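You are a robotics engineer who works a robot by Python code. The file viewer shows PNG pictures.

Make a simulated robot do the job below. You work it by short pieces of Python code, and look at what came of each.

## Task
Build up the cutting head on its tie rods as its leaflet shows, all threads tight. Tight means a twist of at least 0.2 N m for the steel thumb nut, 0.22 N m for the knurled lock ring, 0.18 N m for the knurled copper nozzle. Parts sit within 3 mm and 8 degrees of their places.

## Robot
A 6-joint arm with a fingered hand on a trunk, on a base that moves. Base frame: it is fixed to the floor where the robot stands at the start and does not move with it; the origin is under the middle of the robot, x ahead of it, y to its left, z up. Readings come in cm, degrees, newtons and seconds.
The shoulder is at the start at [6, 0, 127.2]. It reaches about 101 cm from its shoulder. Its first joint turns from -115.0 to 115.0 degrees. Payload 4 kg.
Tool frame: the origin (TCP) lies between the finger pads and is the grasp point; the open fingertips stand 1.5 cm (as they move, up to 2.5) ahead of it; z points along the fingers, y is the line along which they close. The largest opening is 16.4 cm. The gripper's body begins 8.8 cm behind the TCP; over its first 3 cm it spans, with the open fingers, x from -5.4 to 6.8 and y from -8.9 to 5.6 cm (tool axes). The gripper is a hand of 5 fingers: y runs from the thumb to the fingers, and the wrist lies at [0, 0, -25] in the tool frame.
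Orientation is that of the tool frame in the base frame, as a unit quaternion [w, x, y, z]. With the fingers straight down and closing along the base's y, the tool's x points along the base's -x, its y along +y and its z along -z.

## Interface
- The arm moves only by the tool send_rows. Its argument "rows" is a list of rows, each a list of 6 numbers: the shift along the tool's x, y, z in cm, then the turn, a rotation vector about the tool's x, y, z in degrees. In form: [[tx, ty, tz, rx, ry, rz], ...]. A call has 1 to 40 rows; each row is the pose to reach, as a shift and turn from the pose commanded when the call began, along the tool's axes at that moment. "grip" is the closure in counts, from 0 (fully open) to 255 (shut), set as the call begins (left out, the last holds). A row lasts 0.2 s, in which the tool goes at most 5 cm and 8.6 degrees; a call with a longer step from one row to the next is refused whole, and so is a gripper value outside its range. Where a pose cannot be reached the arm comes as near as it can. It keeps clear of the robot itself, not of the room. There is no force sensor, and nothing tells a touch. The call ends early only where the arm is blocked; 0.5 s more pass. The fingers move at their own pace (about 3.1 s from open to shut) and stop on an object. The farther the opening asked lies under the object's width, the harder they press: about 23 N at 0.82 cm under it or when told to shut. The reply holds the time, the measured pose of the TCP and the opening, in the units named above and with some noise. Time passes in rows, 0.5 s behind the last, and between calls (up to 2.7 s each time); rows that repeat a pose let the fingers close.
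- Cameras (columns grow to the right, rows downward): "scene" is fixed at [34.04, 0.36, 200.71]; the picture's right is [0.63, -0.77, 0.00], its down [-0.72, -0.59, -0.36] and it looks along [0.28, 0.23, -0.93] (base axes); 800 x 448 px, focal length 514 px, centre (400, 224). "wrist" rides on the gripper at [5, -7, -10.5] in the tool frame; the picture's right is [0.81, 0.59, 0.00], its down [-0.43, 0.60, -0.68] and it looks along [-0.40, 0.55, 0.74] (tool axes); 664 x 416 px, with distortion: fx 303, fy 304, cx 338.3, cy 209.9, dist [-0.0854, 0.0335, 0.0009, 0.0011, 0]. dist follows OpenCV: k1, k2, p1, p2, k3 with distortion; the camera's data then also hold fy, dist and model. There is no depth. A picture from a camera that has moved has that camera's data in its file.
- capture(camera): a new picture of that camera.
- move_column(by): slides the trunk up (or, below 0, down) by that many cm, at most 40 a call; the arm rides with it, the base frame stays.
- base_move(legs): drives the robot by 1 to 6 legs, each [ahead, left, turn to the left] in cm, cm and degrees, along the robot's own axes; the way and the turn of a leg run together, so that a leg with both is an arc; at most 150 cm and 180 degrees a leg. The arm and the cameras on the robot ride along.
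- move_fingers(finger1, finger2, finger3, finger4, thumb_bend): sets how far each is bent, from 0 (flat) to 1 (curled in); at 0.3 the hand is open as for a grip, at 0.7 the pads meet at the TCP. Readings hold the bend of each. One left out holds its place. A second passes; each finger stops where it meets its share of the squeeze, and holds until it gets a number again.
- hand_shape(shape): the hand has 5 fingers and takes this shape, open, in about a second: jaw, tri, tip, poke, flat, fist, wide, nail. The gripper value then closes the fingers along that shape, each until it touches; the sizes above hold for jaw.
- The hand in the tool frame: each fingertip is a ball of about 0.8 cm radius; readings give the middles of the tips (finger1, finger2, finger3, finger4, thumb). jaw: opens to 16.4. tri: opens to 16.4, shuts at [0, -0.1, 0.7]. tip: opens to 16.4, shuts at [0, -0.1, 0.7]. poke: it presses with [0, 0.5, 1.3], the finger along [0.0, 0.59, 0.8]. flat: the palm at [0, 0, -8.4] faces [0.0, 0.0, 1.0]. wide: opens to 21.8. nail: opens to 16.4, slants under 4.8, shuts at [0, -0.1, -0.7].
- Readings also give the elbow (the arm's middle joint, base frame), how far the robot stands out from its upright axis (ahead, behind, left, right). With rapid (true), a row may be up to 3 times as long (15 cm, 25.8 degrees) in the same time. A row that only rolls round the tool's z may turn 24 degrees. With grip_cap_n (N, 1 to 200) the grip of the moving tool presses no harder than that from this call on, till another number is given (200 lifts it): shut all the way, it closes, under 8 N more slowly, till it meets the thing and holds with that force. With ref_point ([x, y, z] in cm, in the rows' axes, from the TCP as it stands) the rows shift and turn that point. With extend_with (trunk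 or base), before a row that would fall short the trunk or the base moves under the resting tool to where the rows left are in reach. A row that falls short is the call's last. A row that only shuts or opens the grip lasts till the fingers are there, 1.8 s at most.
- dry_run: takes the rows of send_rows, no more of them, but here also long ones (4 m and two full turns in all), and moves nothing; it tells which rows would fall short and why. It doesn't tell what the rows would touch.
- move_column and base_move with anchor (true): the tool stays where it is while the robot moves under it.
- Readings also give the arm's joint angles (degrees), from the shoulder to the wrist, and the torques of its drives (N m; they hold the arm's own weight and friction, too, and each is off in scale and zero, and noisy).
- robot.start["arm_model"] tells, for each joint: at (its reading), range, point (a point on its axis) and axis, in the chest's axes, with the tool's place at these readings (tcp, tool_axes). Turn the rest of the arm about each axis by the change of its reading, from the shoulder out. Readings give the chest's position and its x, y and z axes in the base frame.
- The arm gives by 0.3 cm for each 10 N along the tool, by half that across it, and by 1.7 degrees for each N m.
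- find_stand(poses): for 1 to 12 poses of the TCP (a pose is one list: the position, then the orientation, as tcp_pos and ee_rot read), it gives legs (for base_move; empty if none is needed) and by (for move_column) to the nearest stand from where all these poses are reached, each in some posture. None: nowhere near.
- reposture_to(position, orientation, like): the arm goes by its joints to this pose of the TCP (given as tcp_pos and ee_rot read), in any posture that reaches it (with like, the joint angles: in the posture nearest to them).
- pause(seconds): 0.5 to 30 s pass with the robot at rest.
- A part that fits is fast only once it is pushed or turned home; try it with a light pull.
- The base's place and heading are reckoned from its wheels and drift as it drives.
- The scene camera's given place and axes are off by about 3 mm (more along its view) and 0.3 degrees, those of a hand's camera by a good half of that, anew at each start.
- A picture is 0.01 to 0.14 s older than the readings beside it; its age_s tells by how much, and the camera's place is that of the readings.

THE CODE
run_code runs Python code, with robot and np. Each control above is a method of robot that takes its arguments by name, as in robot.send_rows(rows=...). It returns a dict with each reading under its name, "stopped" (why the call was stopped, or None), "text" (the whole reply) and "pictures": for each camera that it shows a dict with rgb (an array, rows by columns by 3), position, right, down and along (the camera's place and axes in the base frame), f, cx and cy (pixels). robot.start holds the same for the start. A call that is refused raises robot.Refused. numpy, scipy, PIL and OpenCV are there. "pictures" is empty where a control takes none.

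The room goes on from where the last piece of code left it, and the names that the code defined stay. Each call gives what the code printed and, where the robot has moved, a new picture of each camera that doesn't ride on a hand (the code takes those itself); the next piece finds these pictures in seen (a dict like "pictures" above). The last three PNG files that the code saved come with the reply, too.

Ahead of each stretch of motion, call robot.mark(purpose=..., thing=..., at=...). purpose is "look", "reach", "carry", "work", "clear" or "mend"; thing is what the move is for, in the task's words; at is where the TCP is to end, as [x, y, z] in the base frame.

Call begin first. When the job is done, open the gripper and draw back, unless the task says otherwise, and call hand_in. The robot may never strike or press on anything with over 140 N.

Request:
begin()

```text
The code runs in /workdir/runs/start0.
clock: 0.0
tcp_pos: [38.78, -23.36, 119.77]
ee_rot: [0.001, 0.0, 1.0, 0.0]
grip_width: 16.38
shape: jaw
bend: [0.3, 0.3, 0.3, 0.3, 0.3]
fingertips: [[8.47, -2.85, 0.69], [5.26, 7.31, 0.71], [-5.33, 7.31, 0.68], [-8.5, -2.84, 0.64], [0.01, -9.05, 0.76]]
joint angles: [35.6, -0.5, 0.0, 121.7, 0.0, 58.8, -125.6]
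joint torques: [1.38, -11.98, 0.77, -6.95, 0.01, -0.13, -0.03]
elbow: [8.76, -1.94, 162.76]
trunk travel left (down, up): [-80.0, 19.0]
robot x, y, heading: [-0.11, -0.33, -0.1]
stands out: [48.4, 30.8, 30.8, 33.3]
chest position: [0.06, 0.03, 127.12]
chest axes: [[1.0, 0.0, -0.0006], [0.0, 1.0, -0.0002], [0.0006, 0.0002, 1.0]]
at 0 s; pictures: scene
```

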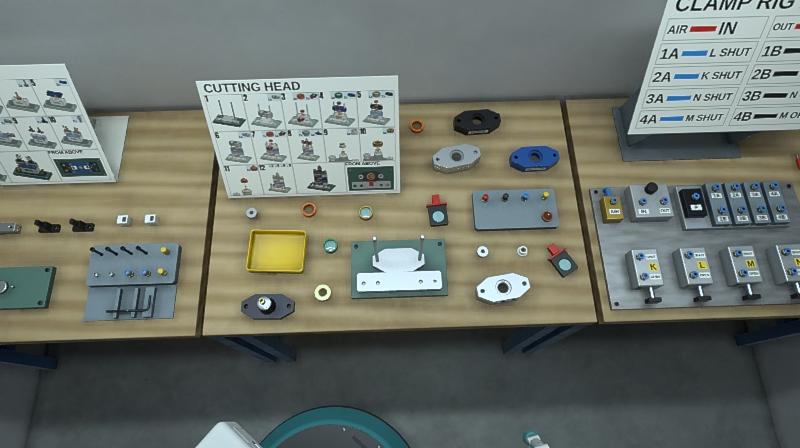

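```python
from PIL import Image
import cv2, json
print(robot.start.keys())
print(robot.start['arm_model'])
p=robot.start['pictures']['scene']
print({k:v for k,v in p.items() if k!='rgb'})
def crop(rgb,x0,y0,x1,y1,s,name):
    im=Image.fromarray(rgb[y0:y1,x0:x1]).resize(((x1-x0)*s,(y1-y0)*s),Image.BICUBIC); im.save(name)
crop(p['rgb'],190,65,410,205,6,'a.png')
crop(p['rgb'],220,100,600,330,4,'b.png')
w=robot.capture(camera='wrist')
print(w.keys()); print(w['text'])
Image.fromarray(w['pictures']['wrist']['rgb']).save('c.png')
print({k:v for k,v in w['pictures']['wrist'].items() if k!='rgb'})
```

```text
dict_keys(['stopped', 'text', 'clock', 'tcp_pos', 'ee_rot', 'grip_width', 'shape', 'bend', 'fingertips', 'joint angles', 'joint torques', 'elbow', 'trunk travel left (down, up)', 'robot x, y, heading', 'stands out', 'chest position', 'chest axes', 'pictures', 'arm_model'])
{'at': [35.63, -0.53, 0.0, 121.69, -0.02, 58.84, -125.6], 'range': [[-112.0, 112.0], [-18.0, 155.0], [0.0, 0.0], [2.0, 147.0], [-164.0, 164.0], [-81.0, 81.0], [-172.0, 172.0]], 'point': [[5.93, -0.03, -9.96], [5.93, -0.03, 0.04], [5.84, 0.03, 10.62], [8.81, -2.12, 35.35], [19.45, -9.74, 31.99], [38.58, -23.44, 17.78], [38.58, -23.44, 10.78]], 'axis': [[0.0006, 0.0002, -1.0], [0.5825, 0.8128, 0.0005], [0.0, 0.0, 0.0], [0.5825, 0.8128, 0.0005], [0.6959, -0.4984, -0.5171], [0.5823, 0.813, 0.0002], [0.0004, -0.0001, -1.0]], 'slides': [False, False, False, False, False, False, False], 'tcp': [38.59, -23.44, -7.22], 'tool_axes': [[-1.0, 0.0003, -0.0004], [0.0003, 1.0, -0.0001], [0.0004, -0.0001, -1.0]]}
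{'position': array([ 34.04,   0.36, 200.71]), 'right': array([ 0.6342, -0.7732,  0.    ]), 'down': array([-0.7225, -0.5926, -0.3562]), 'along': array([ 0.2754,  0.2259, -0.9344]), 'f': 513.8, 'cx': 400.0, 'cy': 224.0, 'age_s': 0.087}
dict_keys(['stopped', 'text', 'taken', 'pictures'])
taken
{'position': array([ 33.57, -30.33, 130.46]), 'right': array([-8.092e-01,  5.876e-01, -3.000e-04]), 'down': array([0.4323, 0.5958, 0.6769]), 'along': array([ 0.3978,  0.5476, -0.7362]), 'f': 303.0, 'cx': 338.3, 'cy': 209.9, 'fy': 304.0, 'dist': array([-0.0854,  0.0335,  0.0009,  0.0011,  0.    ]), 'model': 'radial', 'age_s': 0.037}
at 0 s; pictures: a.png, b.png, c.png
```

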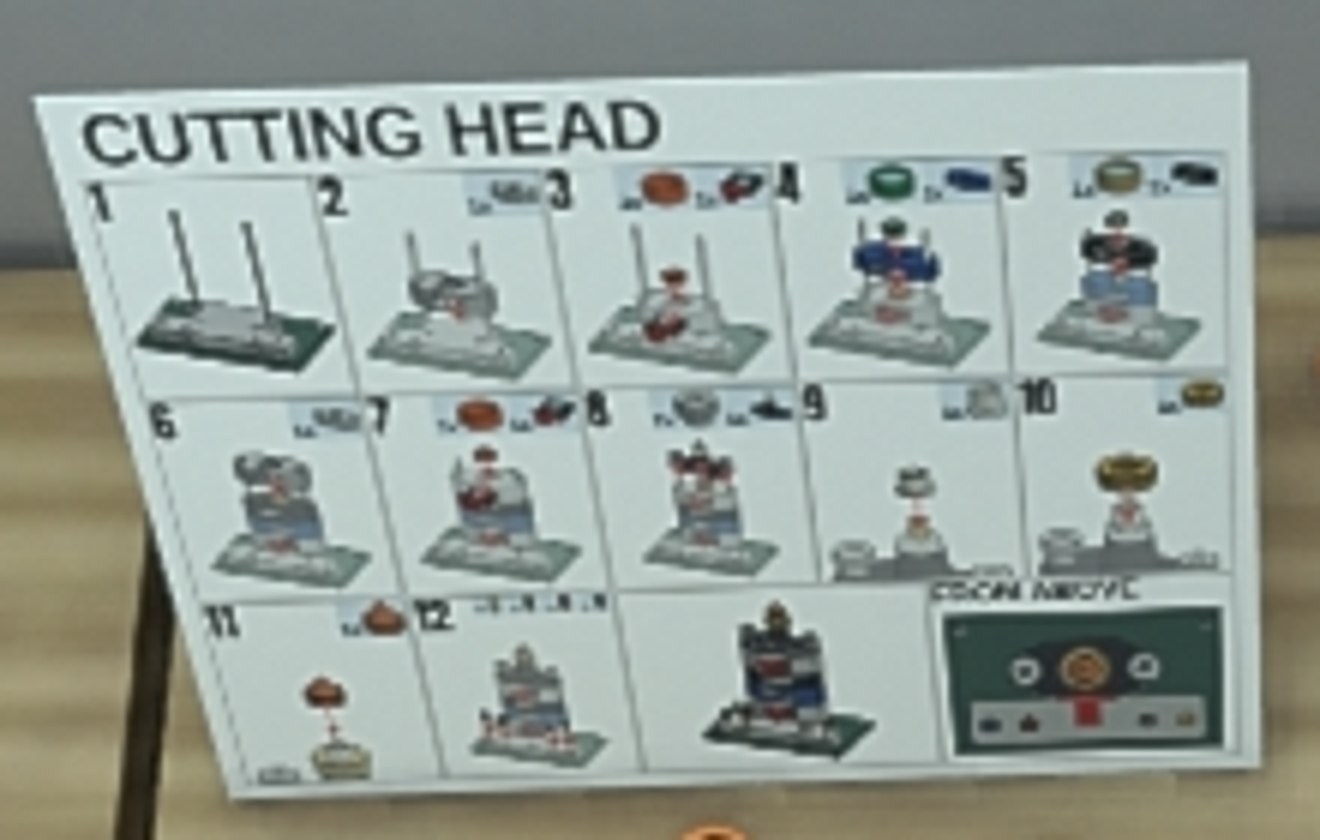

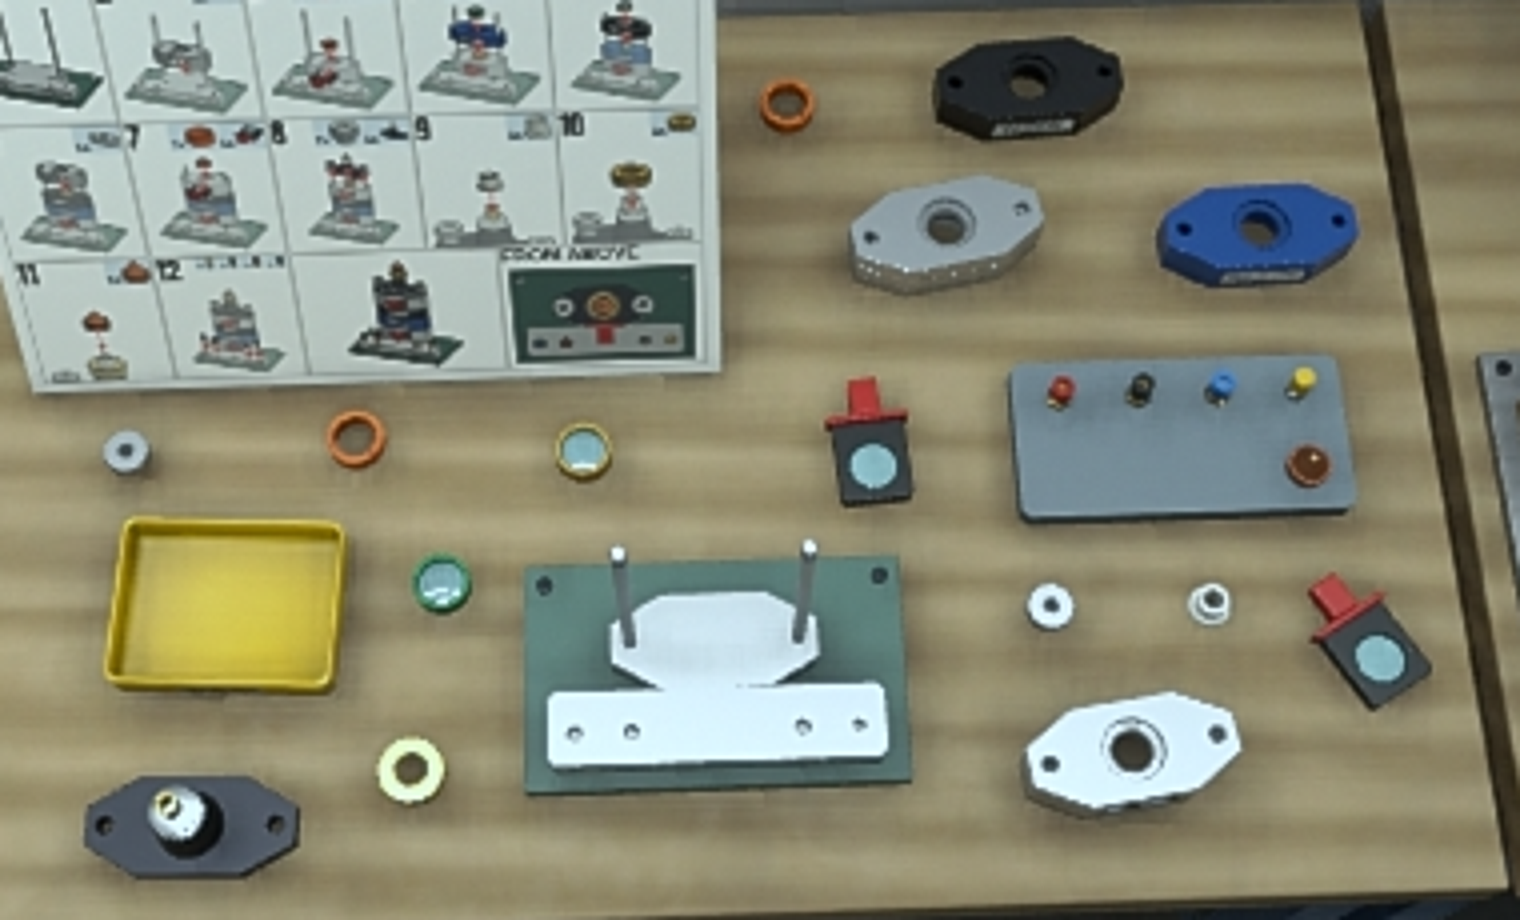

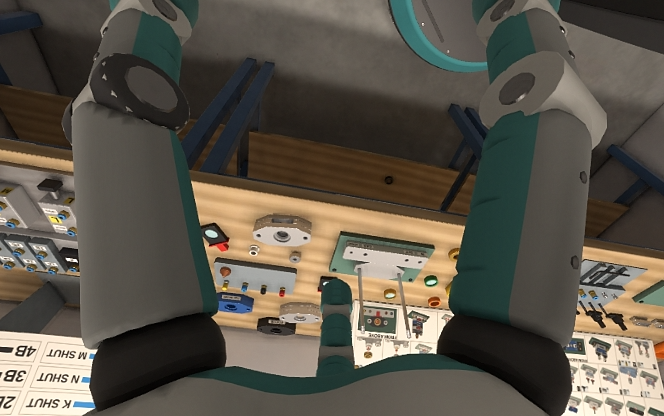

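```python
from scipy.spatial.transform import Rotation as Rot
def grab(cam,n=1):
    ps=[robot.capture(camera=cam)['pictures'][cam] for _ in range(n)]
    p=dict(ps[-1]); p['rgb']=np.mean([q['rgb'].astype(float) for q in ps],0).round().astype(np.uint8)
    for k in ['position','right','down','along']:
        p[k]=np.mean([q[k] for q in ps],0)
    return p
def Kd(p):
    K=np.array([[p['f'],0,p['cx']],[0,p.get('fy',p['f']),p['cy']],[0,0,1.]])
    return K,np.array(p.get('dist',np.zeros(5)),float)
def RC(p):
    M=np.array([p['right'],p['down'],p['along']],float); u,s,vt=np.linalg.svd(M); return u@vt
def ray(p,u,v):
    K,d=Kd(p); x=cv2.undistortPointsIter(np.array([[[u,v]]],float),K,d,None,None,(3,50,1e-9))[0,0]
    r=RC(p).T@np.array([x[0],x[1],1]); return np.array(p['position'],float),r/np.linalg.norm(r)
def onz(p,u,v,z):
    o,r=ray(p,u,v); return o+r*(z-o[2])/r[2]
def proj(p,X):
    K,d=Kd(p); X=np.atleast_2d(np.array(X,float)); Xc=(X-p['position'])@RC(p).T
    return cv2.projectPoints(Xc,np.zeros(3),np.zeros(3),K,d)[0][:,0]
def tri(obs):
    A=np.zeros((3,3));b=np.zeros(3);rs=[]
    for p,u,v in obs:
        o,r=ray(p,u,v);M=np.eye(3)-np.outer(r,r);A+=M;b+=M@o;rs.append((o,M))
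    X=np.linalg.solve(A,b); return X,[float(np.linalg.norm(M@(X-o)).round(3)) for o,M in rs]
from PIL import ImageDraw
def zoom(p,x0,y0,x1,y1,s,name,step=10,pts=None,flip=False,gamma=1):
    rgb=p['rgb'] if isinstance(p,dict) else p
    a=rgb[y0:y1,x0:x1]
    if gamma!=1: a=(255*(a/255.)**gamma).astype(np.uint8)
    im=Image.fromarray(a).resize(((x1-x0)*s,(y1-y0)*s),Image.BICUBIC)
    W,H=im.size
    if flip: im=im.rotate(180)
    def m(u,v):
        x=(u+.5-x0)*s;y=(v+.5-y0)*s
        return (W-x,H-y) if flip else (x,y)
    d=ImageDraw.Draw(im)
    if step:
        for u in range(-(-x0//step)*step,x1,step):
            x=m(u,0)[0]; d.line([x,0,x,7],fill=(255,255,0)); d.text((x+2,7),str(u),fill=(255,255,0))
        for v in range(-(-y0//step)*step,y1,step):
            y=m(0,v)[1]; d.line([0,y,7,y],fill=(255,255,0)); d.text((9,y-5),str(v),fill=(255,255,0))
    if pts is not None:
        for u,v in pts:
            x,y=m(u,v); d.ellipse([x-1.5,y-1.5,x+1.5,y+1.5],fill=(255,0,255))
    im.save(name)
S0=grab('scene',12); W0=grab('wrist',12)
zoom(S0,190,65,410,205,6,'a.png',step=0)
zoom(W0,190,190,470,370,5,'b.png',step=20,flip=True)
zoom(S0,340,180,590,320,6,'c.png')
print(robot.capture(camera='scene')['text'])
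```

```text
taken
at 0 s; pictures: a.png, b.png, c.png
```

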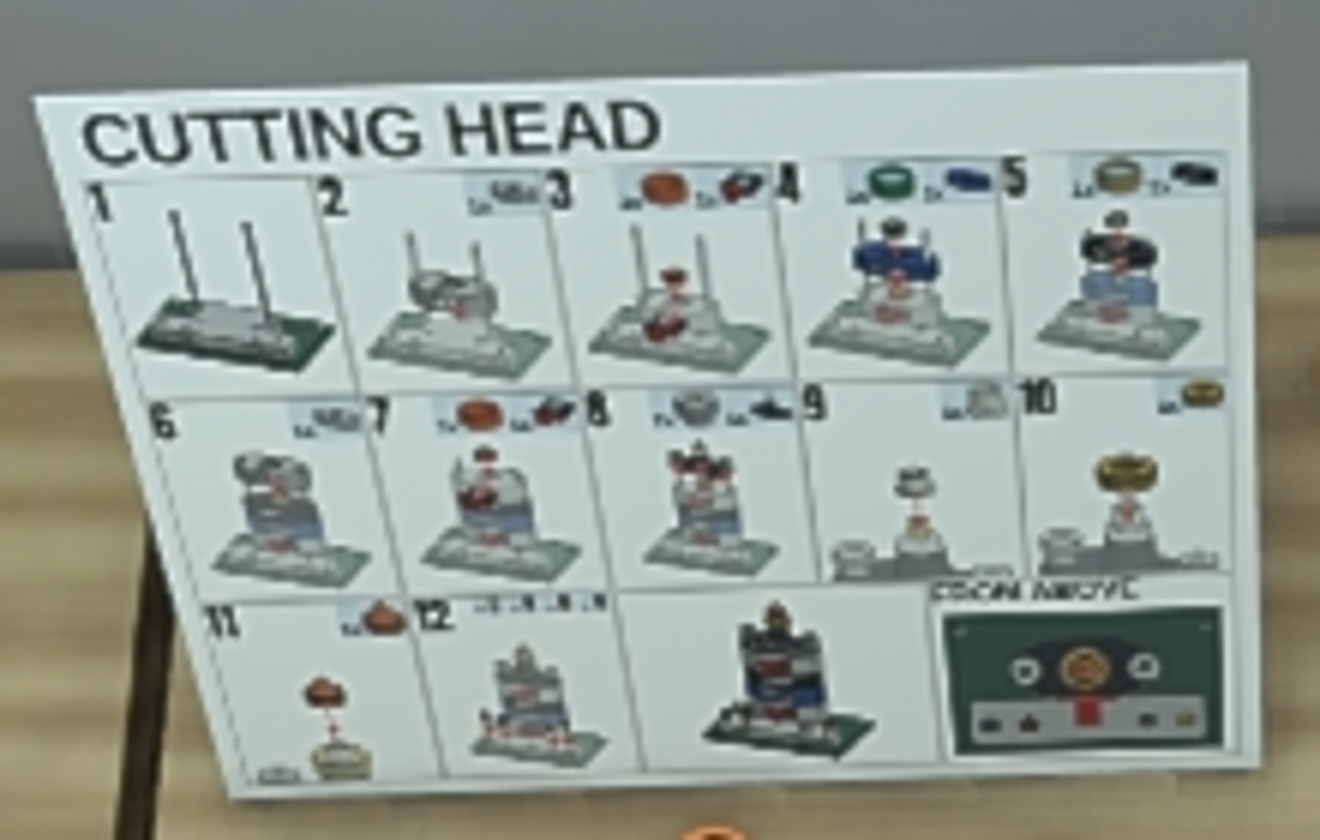

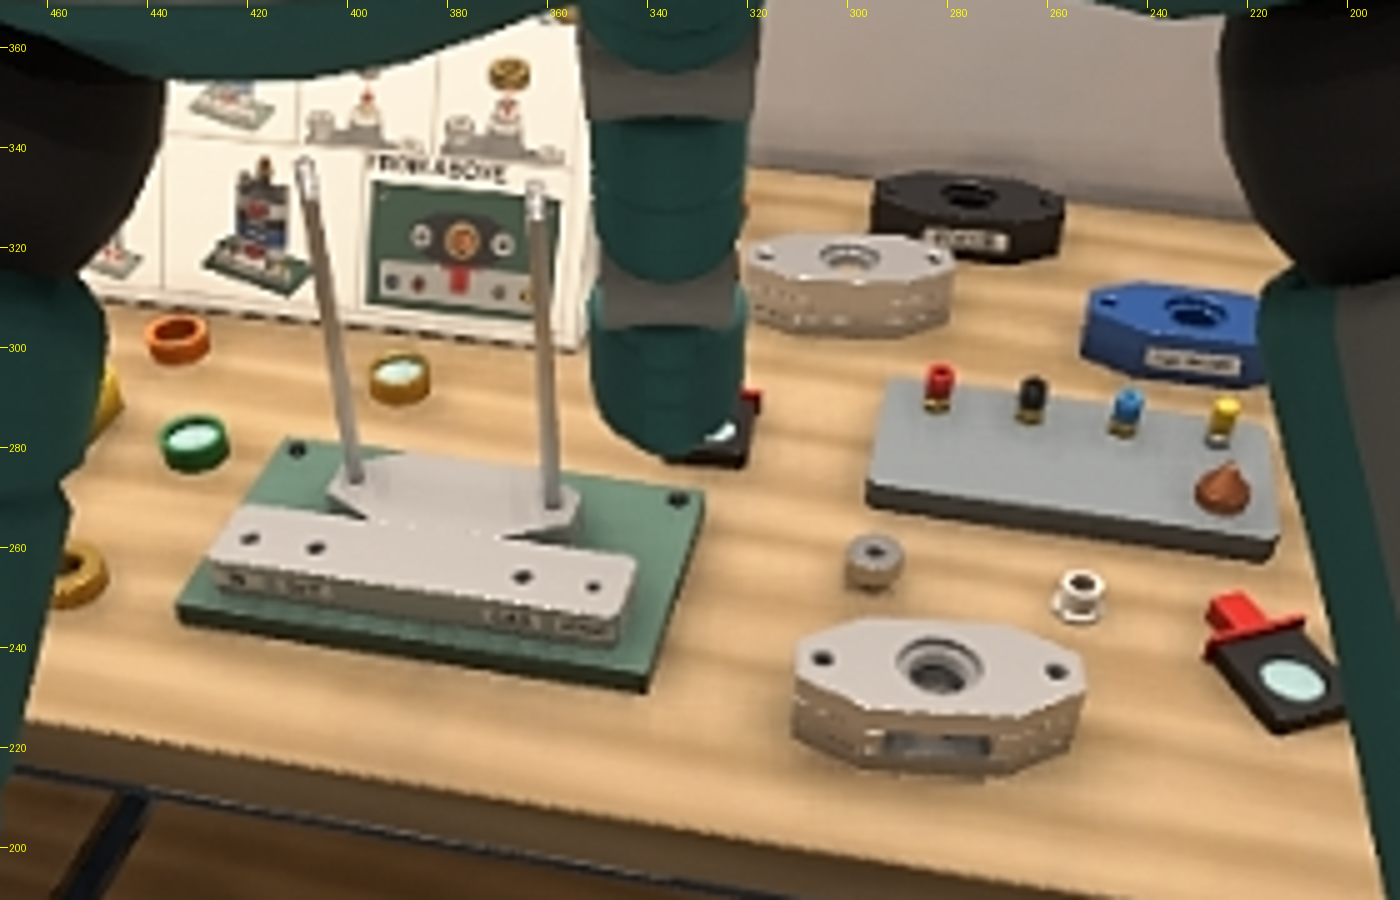

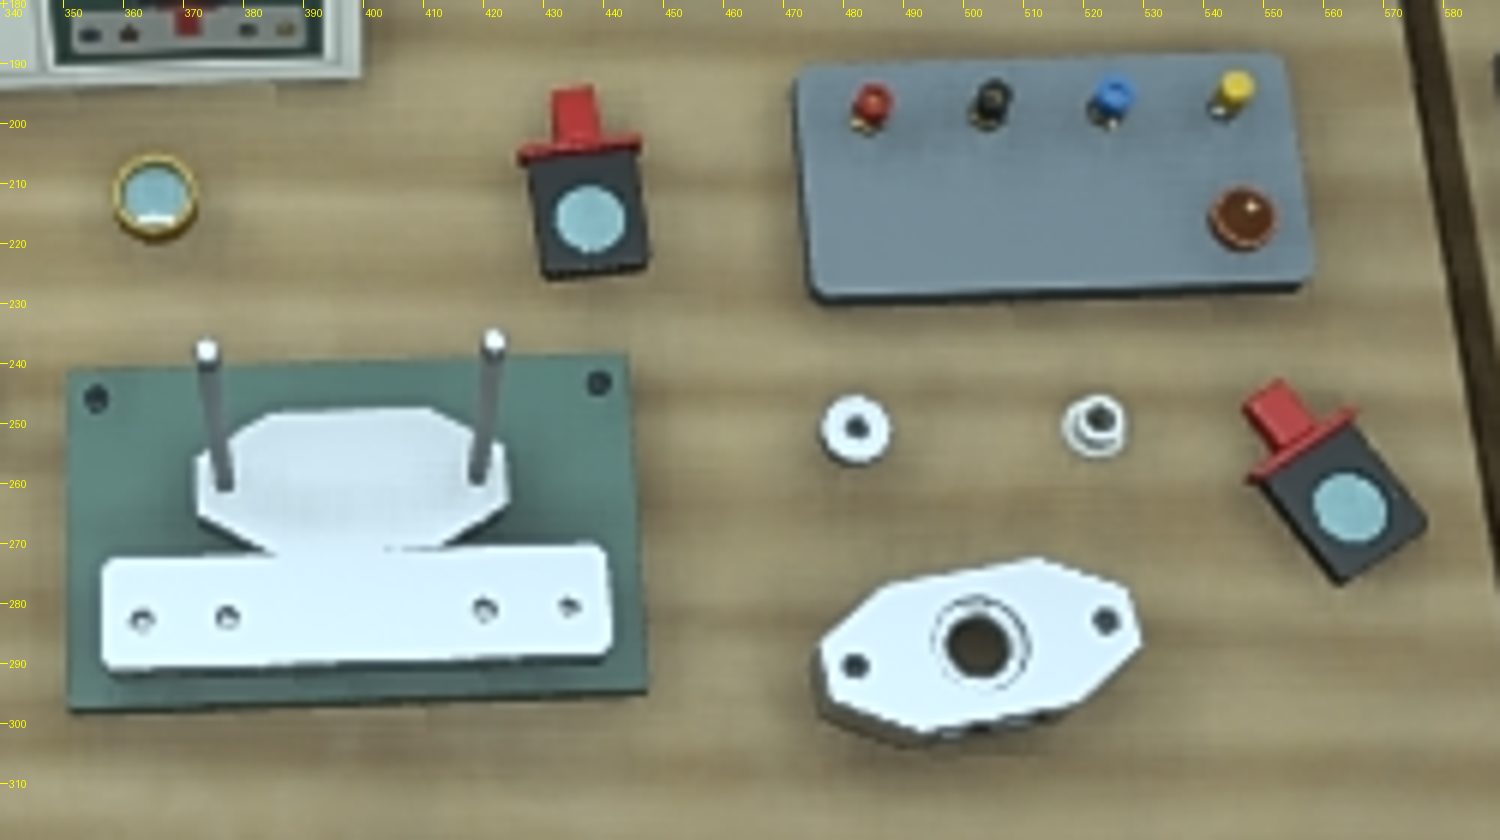

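```python
def uz(x,y,x0,y0,x1,y1,s,flip=False):
    if flip: x=(x1-x0)*s-x; y=(y1-y0)*s-y
    return x0+x/s-.5,y0+y/s-.5
pairs={'bl':((297,449),(96,399)),'br':((678,499),(599,383)),'m1':((250,539),(142,620)),'m2':((316,547),(227,616)),'m3':((522,577),(485,608)),'m4':((594,586),(569,606)),
'rodL':((304,163),(207,349)),'rodR':((535,187),(494,340)),'rodLb':((354,480),(225,487)),'rodRb':((553,505),(478,480)),'h1L':((822,658),(855,666)),'h1R':((1056,671),(1106,620)),'nut':((875,552),(857,427)),'cer':((1082,582),(1100,418)),'noz':((1231,462),(1252,206)),'dr2':((1293,680),(1349,507)),'goldlens':((399,371),(156,194)),'red':((940,370),(874,102)),'yel':((1226,402),(1237,86)),'plateFR':((648,678),(648,688))}
P={}
for k,(a,b) in pairs.items():
    X,e=tri([(W0,*uz(*a,190,190,470,370,5,True)),(S0,*uz(*b,340,180,590,320,6))]);P[k]=X;print(k,X.round(2),e)
for a,b in [('bl','br'),('m1','m4'),('rodL','rodR'),('h1L','h1R')]:
    d=P[b]-P[a];print(a,b,np.linalg.norm(d),np.degrees(np.arctan2(d[1],d[0])))
```

```text
bl [56.84 32.6  86.28] [0.044, 0.044]
br [69.86 17.8  86.28] [0.007, 0.007]
m1 [51.   25.05 87.98] [0.056, 0.056]
m2 [53.15 22.68 88.01] [0.045, 0.045]
m3 [59.54 15.39 87.98] [0.04, 0.04]
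m4 [61.65 12.97 88.04] [0.027, 0.027]
rodL [ 57.06  26.04 103.54] [0.055, 0.055]
rodR [ 63.45  18.84 103.41] [0.024, 0.024]
rodLb [56.89 25.96 88.19] [0.066, 0.066]
rodRb [63.26 18.66 88.27] [0.016, 0.016]
h1L [66.49  3.31 88.34] [0.005, 0.005]
h1R [73.88 -2.91 88.28] [0.013, 0.013]
nut [74.71  8.91 86.5 ] [0.027, 0.027]
cer [81.07  1.8  86.42] [0.007, 0.007]
noz [91.09  2.1  88.81] [0.038, 0.038]
dr2 [84.55 -7.76 85.66] [0.061, 0.061]
goldlens [64.96 36.59 85.83] [0.086, 0.086]
red [85.35 16.2  88.68] [0.003, 0.003]
yel [94.89  5.45 88.97] [0.027, 0.027]
plateFR [61.63  8.95 85.61] [0.037, 0.037]
bl br 19.718381353327615 -48.65462065611575
m1 m4 16.098321750263747 -48.60974199224966
rodL rodR 9.627746050640491 -48.36451692170225
h1L h1R 9.666388692011969 -40.100237936298434
at 0 s; pictures: none, as the robot has not moved
```

```python
TH=np.radians(-48.6); O=np.array([60.1,22.33,0.])
RB=np.array([[np.cos(TH),-np.sin(TH),0],[np.sin(TH),np.cos(TH),0],[0,0,1.]])
def toB(X): return (np.array(X,float)-O)@RB
def frB(X): return np.array(X,float)@RB.T+O
def ortho(p,x0,x1,y0,y1,z,s,name=None,grid=5,gamma=1):
    xs=np.arange(x0,x1,1/s)+.5/s; ys=np.arange(y1,y0,-1/s)-.5/s
    G=np.stack(np.meshgrid(xs,ys),-1).reshape(-1,2); X=frB(np.c_[G,np.full(len(G),z)])
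    K,d=Kd(p);Xc=(X-p['position'])@RC(p).T; x=Xc[:,0]/Xc[:,2];y=Xc[:,1]/Xc[:,2];r2=x*x+y*y
    k=1+d[0]*r2+d[1]*r2*r2
    u=K[0,0]*(x*k+2*d[2]*x*y+d[3]*(r2+2*x*x))+K[0,2]; v=K[1,1]*(y*k+d[2]*(r2+2*y*y)+2*d[3]*x*y)+K[1,2]
    u[Xc[:,2]<=0]=-10
    a=cv2.remap(p['rgb'],u.reshape(len(ys),-1).astype(np.float32),v.reshape(len(ys),-1).astype(np.float32),cv2.INTER_CUBIC)
    if gamma!=1: a=(255*(a/255.)**gamma).astype(np.uint8)
    if name:
        im=Image.fromarray(a);dr=ImageDraw.Draw(im,'RGBA')
        if grid:
            for g in np.arange(np.ceil(x0/grid)*grid,x1,grid):
                dr.line([(g-x0)*s,0,(g-x0)*s,a.shape[0]],fill=(0,255,255,60)); dr.text(((g-x0)*s+2,2),'%g'%round(g,2),fill=(255,255,0,255))
            for g in np.arange(np.ceil(y0/grid)*grid,y1,grid):
                dr.line([0,(y1-g)*s,a.shape[1],(y1-g)*s],fill=(0,255,255,60)); dr.text((2,(y1-g)*s+2),'%g'%round(g,2),fill=(255,255,0,255))
        im.save(name)
    return a
ortho(S0,-55,55,-25,50,85.0,13,'a.png')
for k in P: print(k,toB(P[k]).round(2))
print('robot',toB([0,0,0]),'cam',toB(S0['position']))
```

```text
bl [-9.86  4.34 86.28]
br [ 9.86  4.32 86.28]
m1 [-8.06 -5.03 87.98]
m2 [-4.86 -4.99 88.01]
m3 [ 4.83 -5.01 87.98]
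m4 [ 8.04 -5.03 88.04]
rodL [ -4.79   0.17 103.54]
rodR [  4.83   0.21 103.41]
rodLb [-4.850e+00 -1.000e-02  8.819e+01]
rodRb [ 4.850e+00 -5.000e-02  8.827e+01]
h1L [18.49 -7.78 88.34]
h1R [28.05 -6.35 88.28]
nut [19.73  2.09 86.5 ]
cer [29.27  2.15 86.42]
noz [35.67  9.87 88.81]
dr2 [38.74 -1.56 85.66]
goldlens [-7.48 13.08 85.83]
red [21.29 14.88 88.68]
yel [35.66 14.93 88.97]
plateFR [11.05 -7.7  85.61]
robot [-22.99486292 -59.84876924   0.        ] cam [ -0.75384701 -34.07691616 200.71      ]
at 0 s; pictures: a.png
```

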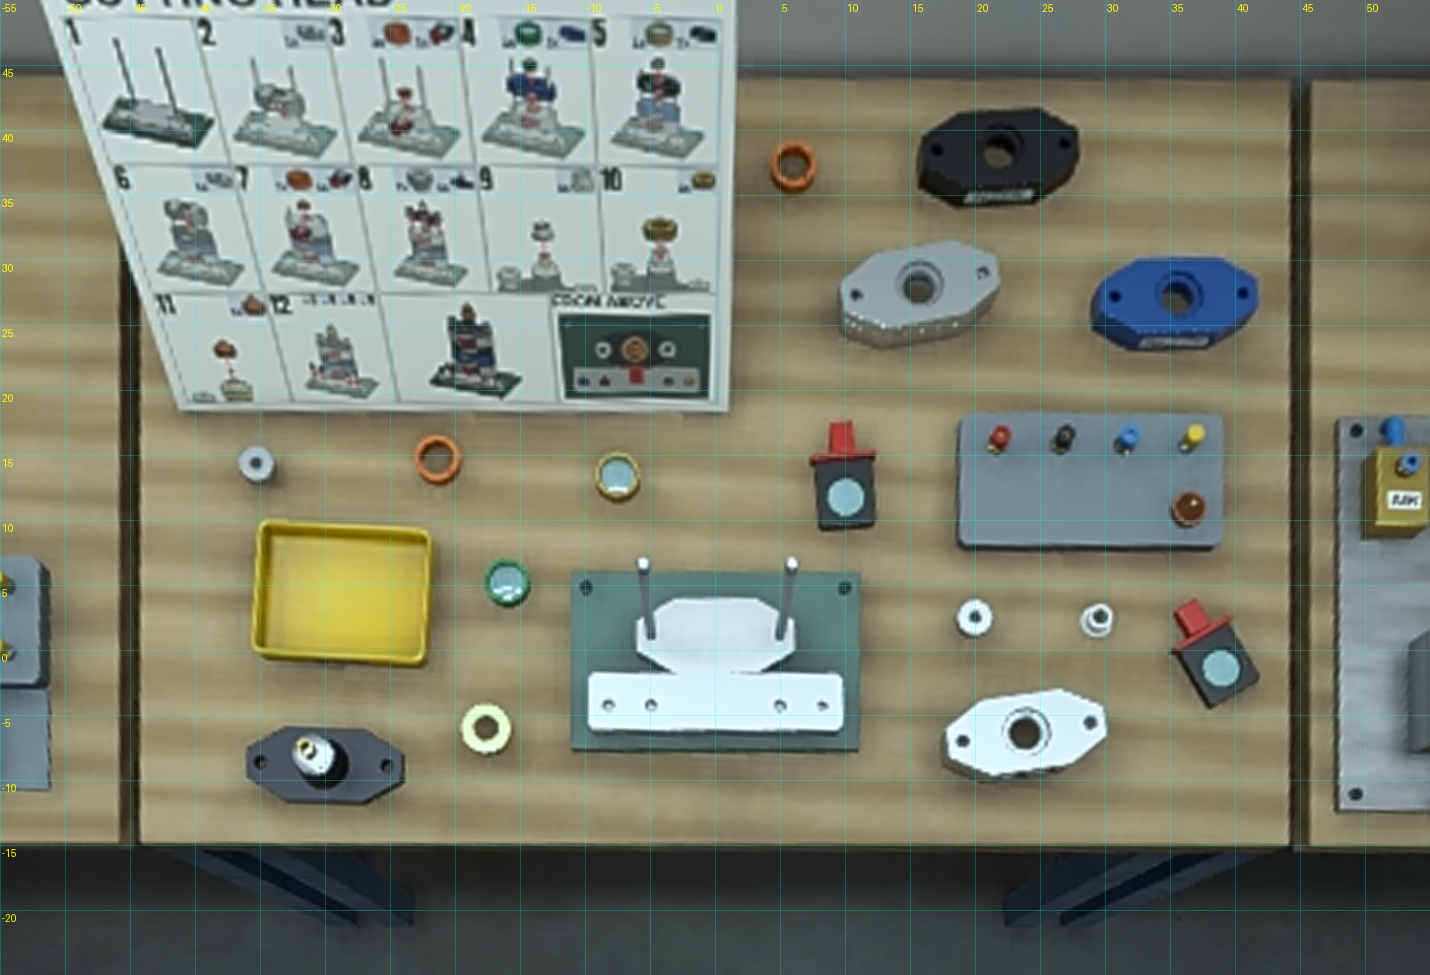

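```python
zoom(W0,0,0,664,416,2,'a.png',step=40,flip=True,gamma=0.6)
zoom(S0,0,280,800,448,2,'b.png',step=40,gamma=0.6)
ortho(W0,-80,80,-90,60,0.0,8,'c.png',grid=10,gamma=0.6)
```

```text
at 0 s; pictures: a.png, b.png, c.png
```

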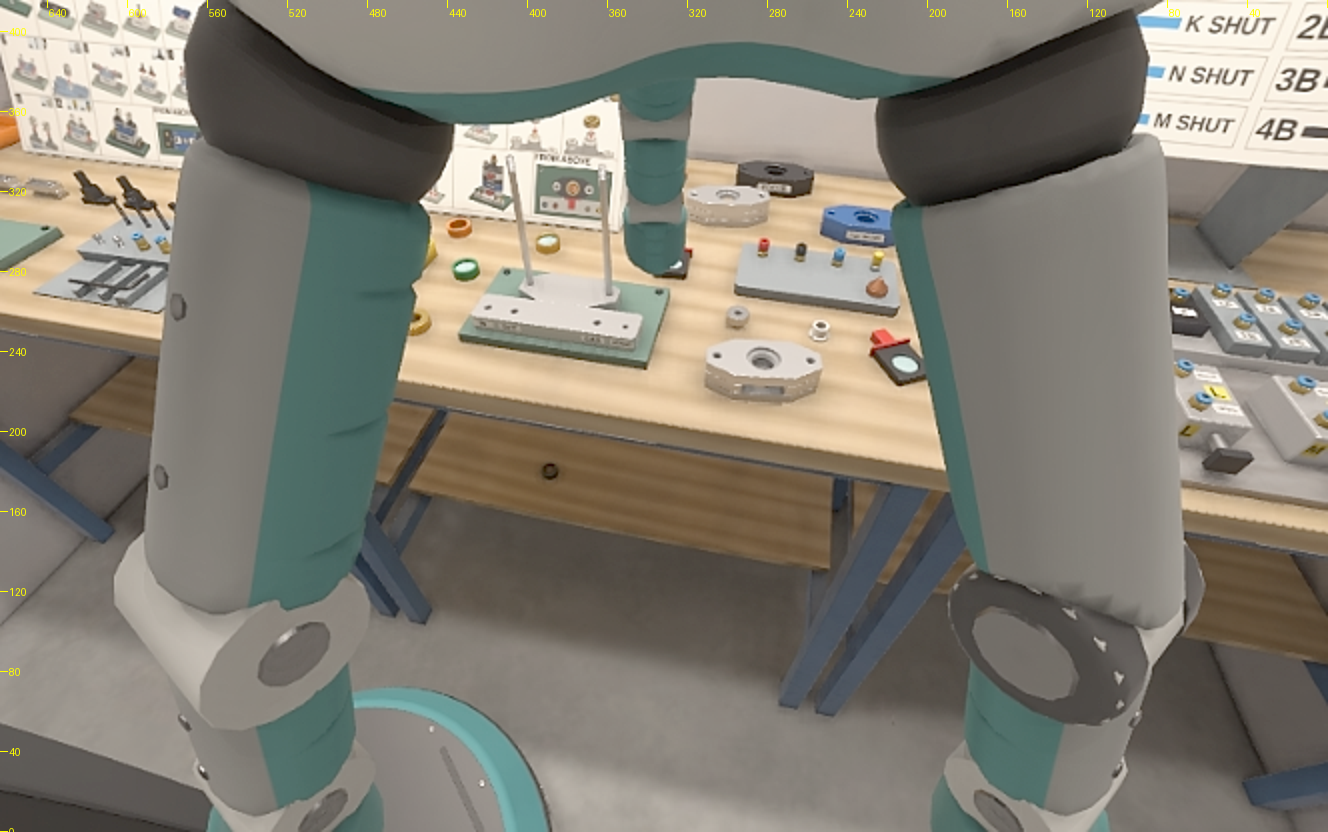

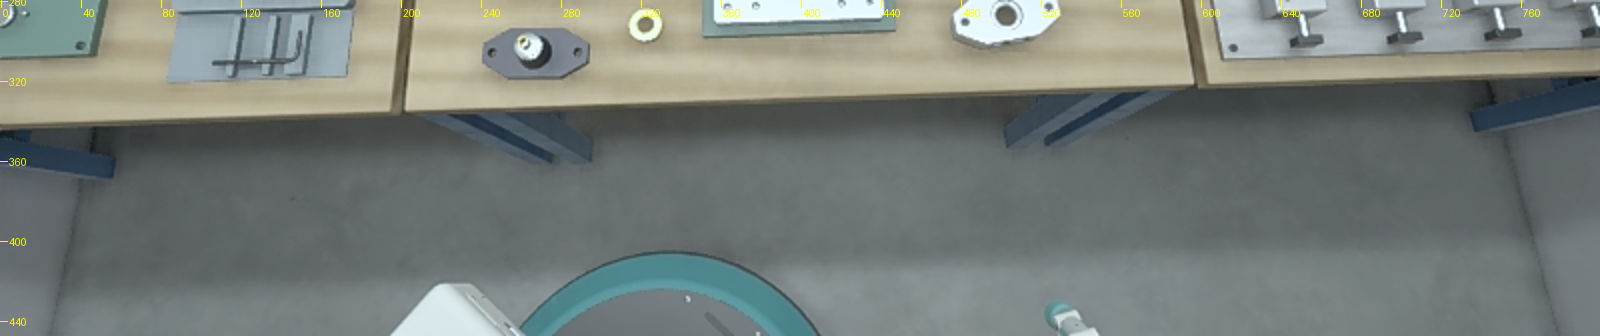

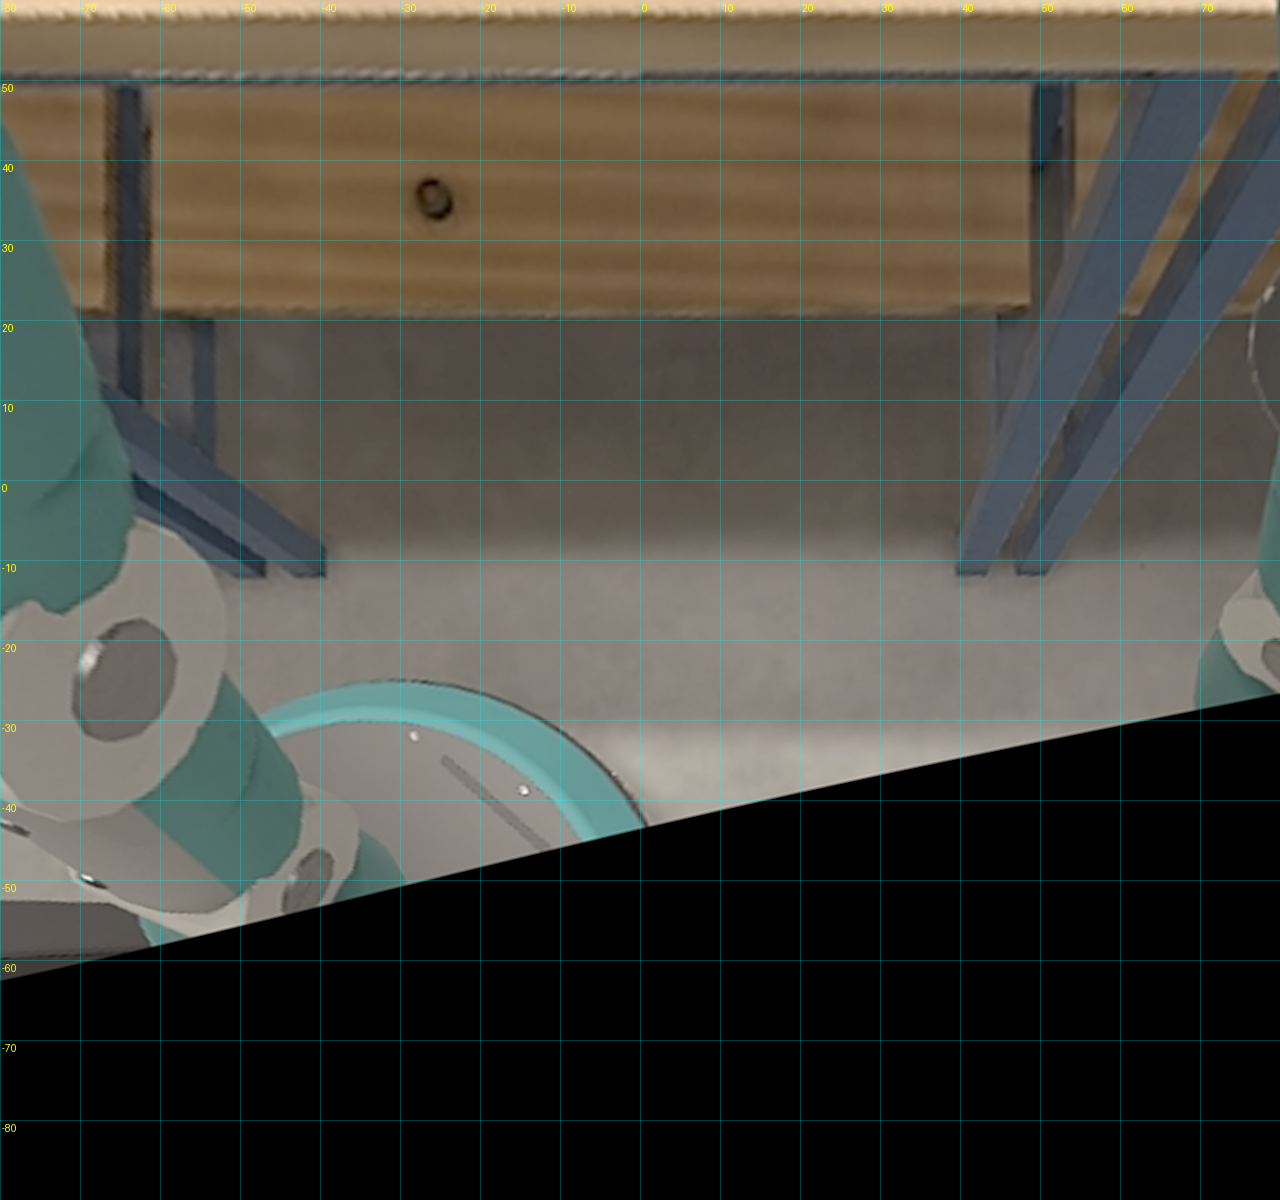

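```python
from scipy.optimize import least_squares
AM=robot.start['arm_model']
q0=np.array(AM['at']);PT=np.array(AM['point']);AX=np.array(AM['axis']);RG=np.array(AM['range'])
T0p=np.array(AM['tcp']);T0R=np.array(AM['tool_axes']).T
def fk(q):
    R=np.eye(3);t=np.zeros(3);pts=[]
    for i in range(7):
        pts.append(R@PT[i]+t)
        if i==2: continue
        Ri=Rot.from_rotvec(AX[i]/np.linalg.norm(AX[i])*np.radians(q[i]-q0[i])).as_matrix()
        t=R@(PT[i]-Ri@PT[i])+t;R=R@Ri
    return R@T0p+t,R@T0R,pts
idx=[0,1,3,4,5,6]
def ik(p,R,qi):
    def f(x):
        q=np.zeros(7);q[idx]=x;pp,RR,_=fk(q)
        return np.r_[pp-p,20*Rot.from_matrix(RR@R.T).as_rotvec()]
    x0=np.clip(np.array(qi,float)[idx],RG[idx,0]+.01,RG[idx,1]-.01)
    s=least_squares(f,x0,bounds=(RG[idx,0],RG[idx,1]));q=np.zeros(7);q[idx]=s.x
    return q,np.linalg.norm(s.fun)
def Rz(a): return Rot.from_euler('z',a,degrees=True).as_matrix()
def Rx(a): return Rot.from_euler('x',a,degrees=True).as_matrix()
def Ry(a): return Rot.from_euler('y',a,degrees=True).as_matrix()
RD=np.diag([-1.,1,-1])
def ori(yaw=0,lean=0,leandir=0):
    # bench axes; yaw 0: tool y along +Yb. lean>0: hand leans toward -Y (turned by leandir about z)
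    return Rz(leandir)@Rx(lean)@Rz(-leandir)@Rz(yaw)@RD
def test(stand,zc,poses):
    Rc=Rz(90);out=[]
    for n,p,R in poses:
        pc=Rc.T@(np.array(p,float)-[stand[0],stand[1],zc]);Rr=Rc.T@R
        j1=-np.degrees(np.arctan2(pc[1],pc[0]-6));yaw=np.degrees(np.arctan2(-R[0,1],R[1,1]))
        q,e=ik(pc,Rr,[j1,40,0,80,0,60,(-j1-yaw+180)%360-180]);print('  ',n,q.round(0),round(e,2))
poses=[('black',(21.2,36.5,89),ori(3)),('blackup',(21.2,36.5,98),ori(3)),('ring2',(5.9,36.5,86.5),ori(0)),('nut',(-35,13.6,87),ori(0)),('plate',(-29.8,-9,87),ori(0)),('top',(0,0,118),ori(0)),('low',(0,0,92),ori(0)),('hB',(15.3,26.3,89),ori(189)),('drw',(0,-10,90),ori(90,25)),('drwhi',(0,-10,100),ori(90,25)),('fit',(8,-5,91),ori(0,20)),('dr1',(9.7,16,86),ori(-87,25,183))]
for st,zc in [((8,-41),127),((8,-41),135),((14,-41),130)]:
    print(st,zc);test(st,zc,poses)
```

```text
(8, -41) 127
   black [ 10.  79.   0.  39.  -0.  62. -13.] 0.0
   blackup [ 10.  69.   0.  45.  -0.  66. -13.] 0.0
   ring2 [-2. 79.  0. 43. -0. 58.  2.] 0.0
   nut [-41.  66.   0.  70.   0.  45.  41.] 0.0
   plate [-55.  46.   0. 113.   0.  20.  55.] 0.0
   top [-13.  -6.   0. 130.  -0.  56.  13.] 0.0
   low [-13.  32.   0. 133.  -0.  15.  13.] 0.0
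   hB [  7.  59.   0.  80.  -0.  41. 164.] 0.0
   drw [ -34.   39.    0.  147. -132.   23.   79.] 5.83
   drwhi [-31.  14.   0. 147. -42.  21. -17.] 8.04
   fit [ -0.  33.   0. 147.   0. -13.  -0.] 3.35
   dr1 [ 1. 66.  0. 77. -2. 63. 87.] 0.0
(8, -41) 135
   black [ 10.  94.   0.  23.  -0.  63. -13.] 0.0
   blackup [ 10.  78.   0.  40.  -0.  62. -13.] 0.0
   ring2 [-2. 93.  0. 28. -0. 59.  2.] 0.0
   nut [-41.  76.   0.  62.   0.  42.  41.] 0.0
   plate [-55.  58.   0. 107.   0.  14.  55.] 0.0
   top [-13.   3.   0. 134.  -0.  43.  13.] 0.0
   low [-13.  46.   0. 128.  -0.   6.  13.] 0.0
   hB [  7.  69.   0.  74.  -0.  37. 164.] 0.0
   drw [-30.  59.   0. 147.  18. -48. -74.] 1.41
   drwhi [ -33.   34.    0.  147. -116.   18.   62.] 6.53
   fit [ -0.  51.   0. 146.   0. -37.   0.] 0.0
   dr1 [ 1. 77.  0. 68. -2. 60. 87.] 0.0
(14, -41) 130
   black [ 6. 81.  0. 41. -0. 58. -9.] 0.0
   blackup [ 6. 70.  0. 48. -0. 62. -9.] 0.0
   ring2 [-6. 85.  0. 36. -0. 59.  6.] 0.0
   nut [-45.  77.   0.  52.   0.  51.  45.] 0.0
   plate [-59.  55.   0. 101.   0.  24.  59.] 0.0
   top [-22.  -0.   0. 129.   0.  51.  22.] 0.0
   low [-22.  38.   0. 129.   0.  13.  22.] 0.0
   hB [  1.  62.   0.  79.  -0.  39. 170.] 0.0
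   drw [ -46.   45.    0.  147. -142.   32.  100.] 2.18
   drwhi [-46.  22.   0. 147. -75.  20.  31.] 5.31
   fit [-16.  40.   0. 147.  15. -23.   2.] 1.7
   dr1 [-5. 70.  0. 73.  1. 62. 91.] 0.0
at 0 s; pictures: none, as the robot has not moved
```

```python
c={k:uz(*v,190,65,410,205,6) for k,v in dict(tl=(35,97),tr=(1248,61),bl=(230,799),br=(1262,768)).items()}
for z in [85,85.3]:
    bl=toB(onz(S0,*c['bl'],z));br=toB(onz(S0,*c['br'],z));print(bl,br)
for z in [108,110,112,114,116]:
    a=toB(onz(S0,*c['tl'],z));b=toB(onz(S0,*c['tr'],z));print(z,a.round(1),b.round(1),np.linalg.norm(a-b))
# bench top from the front edge seen by both cameras
for z in [84.4,84.7,85.0]:
    print(z,toB(onz(W0,*uz(600,815,190,190,470,370,5,True),z)).round(2),toB(onz(S0,400,329.5,z)).round(2))
poses=[('black',(21.2,36.5,89),ori(3)),('ring2',(5.9,36.5,86.5),ori(0)),('nut',(-35,13.6,87),ori(0)),('top',(0,0,118),ori(0)),('low',(0,0,92),ori(0)),('hA',(23.3,-7,88.5),ori(8)),('hAup',(23.3,-7,105),ori(8)),('hB',(15.3,26.3,89),ori(189)),('drw',(0,-10,90),ori(90,20)),('drwhi',(0,-10,100),ori(90,20)),('fit',(8,-5,91),ori(0,12)),('dr1',(9.7,16,86),ori(-87,20,183))]
for st,zc in [((19,-42),120),((19,-42),127)]:
    print(st,zc);test(st,zc,poses)
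zoom(W0,100,130,480,380,4,'a.png',step=20,flip=True)
```

```text
[-41.23142492  18.43361455  85.        ] [ 1.07131893 18.31879721 85.        ]
[-41.12647916  18.2974711   85.3       ] [ 1.06658685 18.18295144 85.3       ]
108 [-42.5  35.9 108. ] [  1.2  35.9 108. ] 43.71024113368715
110 [-41.6  34.4 110. ] [  1.2  34.4 110. ] 42.767295580161374
112 [-40.7  32.9 112. ] [  1.1  32.9 112. ] 41.82435002663559
114 [-39.8  31.4 114. ] [  1.1  31.4 114. ] 40.881404473109825
116 [-38.9  29.9 116. ] [  1.   29.9 116. ] 39.93845891958405
84.4 [ 10.69 -14.81  84.4 ] [-8.000e-02 -1.512e+01  8.440e+01]
84.7 [ 10.76 -15.07  84.7 ] [-8.000e-02 -1.517e+01  8.470e+01]
85.0 [ 10.84 -15.33  85.  ] [-8.000e-02 -1.522e+01  8.500e+01]
(19, -42) 120
   black [ 2. 70.  0. 45. -0. 64. -5.] 0.0
   ring2 [-10.  77.   0.  37.  -0.  66.  10.] 0.0
   nut [-47.  75.   0.  40.   0.  65.  47.] 0.0
   top [-28.  -3.   0. 116.   0.  67.  28.] 0.0
   low [-28.  24.   0. 127.   0.  29.  28.] 0.0
   hA [  8.  20.   0. 146.  -0.  14. -16.] 0.0
   hAup [  8. -10.   0. 144.  -0.  46. -16.] 0.0
   hB [ -3.  52.   0.  81.   2.  47. 172.] 0.5
   drw [-48.  20.   0. 147. -77.  16.  33.] 1.79
   drwhi [-47.  -1.   0. 147. -32.  29. -15.] 2.06
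   fit [-23.  16.   0. 147. -32.   9.  55.] 0.58
   dr1 [-9. 56.  0. 82.  2. 62. 95.] 0.0
(19, -42) 127
   black [ 2. 79.  0. 40. -0. 61. -5.] 0.0
   ring2 [-10.  87.   0.  28.  -0.  65.  10.] 0.0
   nut [-47.  84.   0.  32.   0.  63.  47.] 0.0
   top [-28.   2.   0. 122.   0.  56.  28.] 0.0
   low [-28.  35.   0. 125.   0.  20.  28.] 0.0
   hA [  8.  35.   0. 142.  -0.   3. -16.] 0.0
   hAup [  8.   1.   0. 147.  -0.  32. -16.] 0.0
   hB [ -3.  60.   0.  78.   2.  42. 172.] 0.46
   drw [ -47.   34.    0.  147. -135.   21.   92.] 0.14
   drwhi [-48.  13.   0. 147. -55.  18.  11.] 2.11
   fit [ -23.   30.    0.  145. -145.    8.  168.] 0.0
   dr1 [-9. 64.  0. 78.  2. 58. 94.] 0.0
at 0 s; pictures: a.png
```

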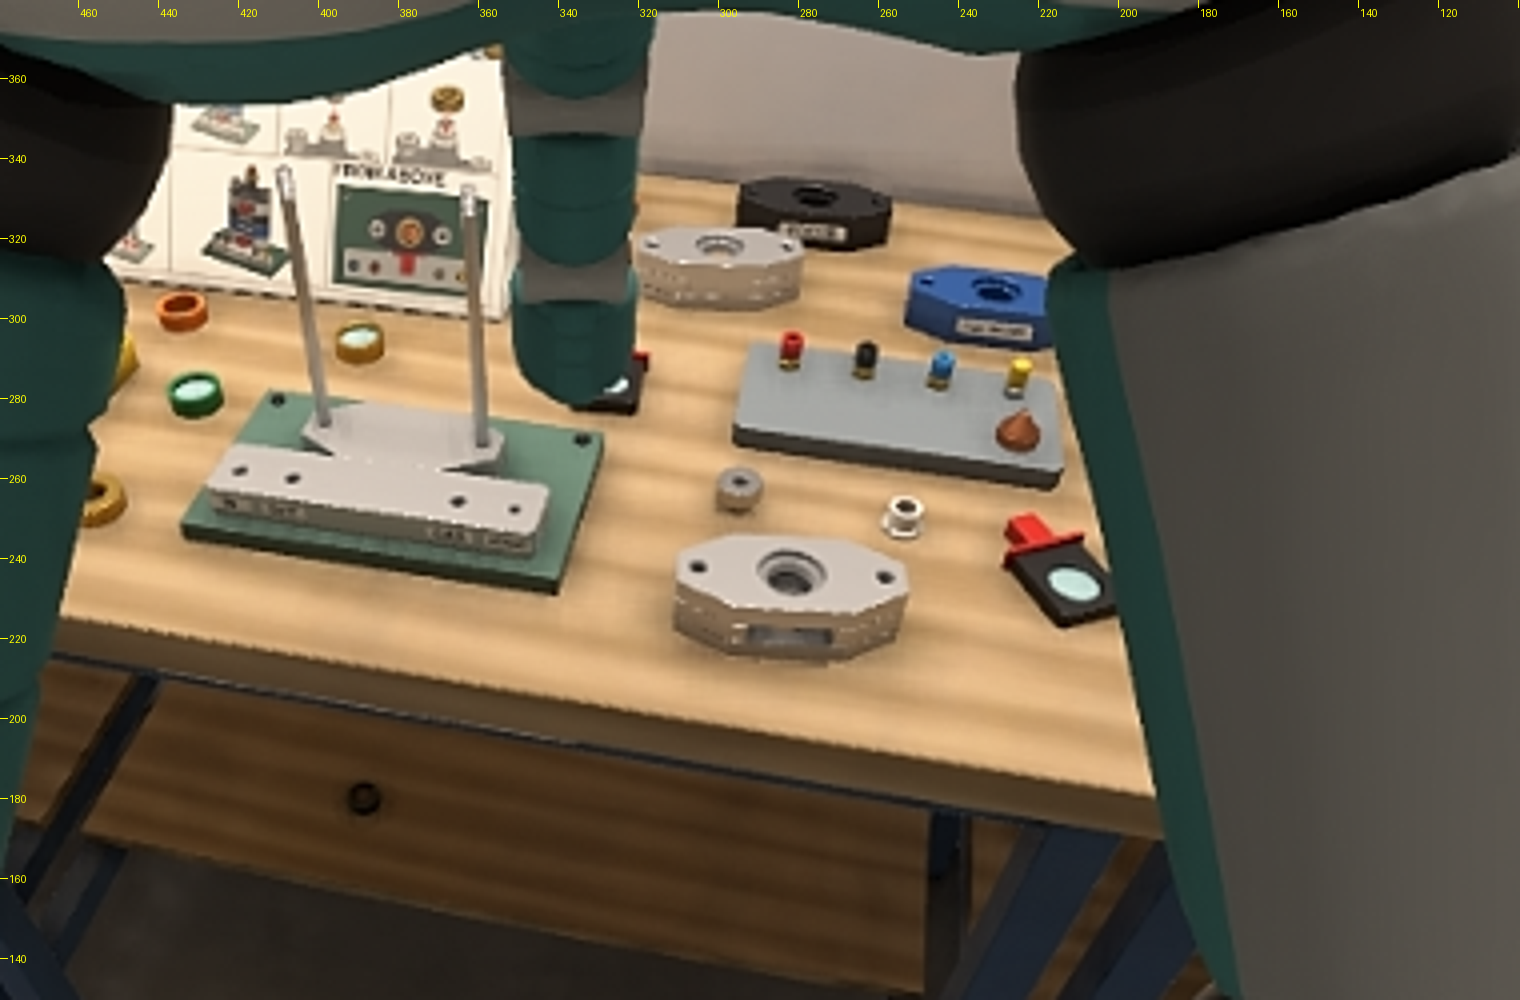

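```python
ps=[robot.capture(camera='wrist')['pictures']['wrist'] for _ in range(4)]
for p in ps: print(p['position'],p['along'],p['age_s'],p['rgb'].astype(float).mean())
print(np.abs(ps[0]['rgb'].astype(float)-ps[1]['rgb']).mean())
tgt=frB([15,-43,0]);th=np.radians(41.4)
leg=np.linalg.solve(Rz(41.4/2)[:2,:2]*np.sin(th/2)/(th/2),tgt[:2]);print(tgt,leg)
robot.mark(purpose='reach',thing='first silver window housing',at=list(map(float,(tgt+Rz(41.4)@np.array([38.7,-23.4,119.8])).round(1))))
r=robot.base_move(legs=[[float(leg[0]),float(leg[1]),41.4]])
print(r['text']);print(toB(r['tcp_pos']))
```

```text
[ 33.57 -30.33 130.46] [ 0.3978  0.5476 -0.7362] 0.037 82.25103418481619
[ 33.57 -30.33 130.46] [ 0.3978  0.5476 -0.7362] 0.037 73.27595840091134
[ 33.57 -30.33 130.46] [ 0.3978  0.5476 -0.7362] 0.037 79.28734770814026
[ 33.57 -30.33 130.46] [ 0.3978  0.5476 -0.7362] 0.037 85.12814117045103
8.975963951961694
[ 37.76490199 -17.35807625   0.        ] [ 29.83614916 -30.24002072]
clock: 3.0
tcp_pos: [82.4, -9.45, 119.77]
ee_rot: [-0.001, -0.351, 0.936, -0.001]
grip_width: 16.38
shape: jaw
bend: [0.3, 0.3, 0.3, 0.3, 0.3]
fingertips: [[8.47, -2.85, 0.69], [5.26, 7.31, 0.71], [-5.33, 7.31, 0.68], [-8.5, -2.84, 0.64], [0.01, -9.05, 0.76]]
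joint angles: [35.6, -0.5, 0.0, 121.7, -0.1, 58.9, -125.6]
joint torques: [1.34, -11.69, 0.77, -6.87, 0.04, -0.1, -0.05]
elbow: [45.68, -13.1, 162.47]
trunk travel left (down, up): [-80.0, 19.0]
robot x, y, heading: [37.69, -17.39, 41.4]
stands out: [48.4, 34.8, 30.8, 33.3]
chest position: [37.82, -17.34, 127.21]
chest axes: [[0.7522, 0.659, -0.0007], [-0.659, 0.7522, -0.0001], [0.0005, 0.0005, 1.0]]
[ 38.58578439  -4.28901423 119.77      ]
at 3 s; pictures: scene
```

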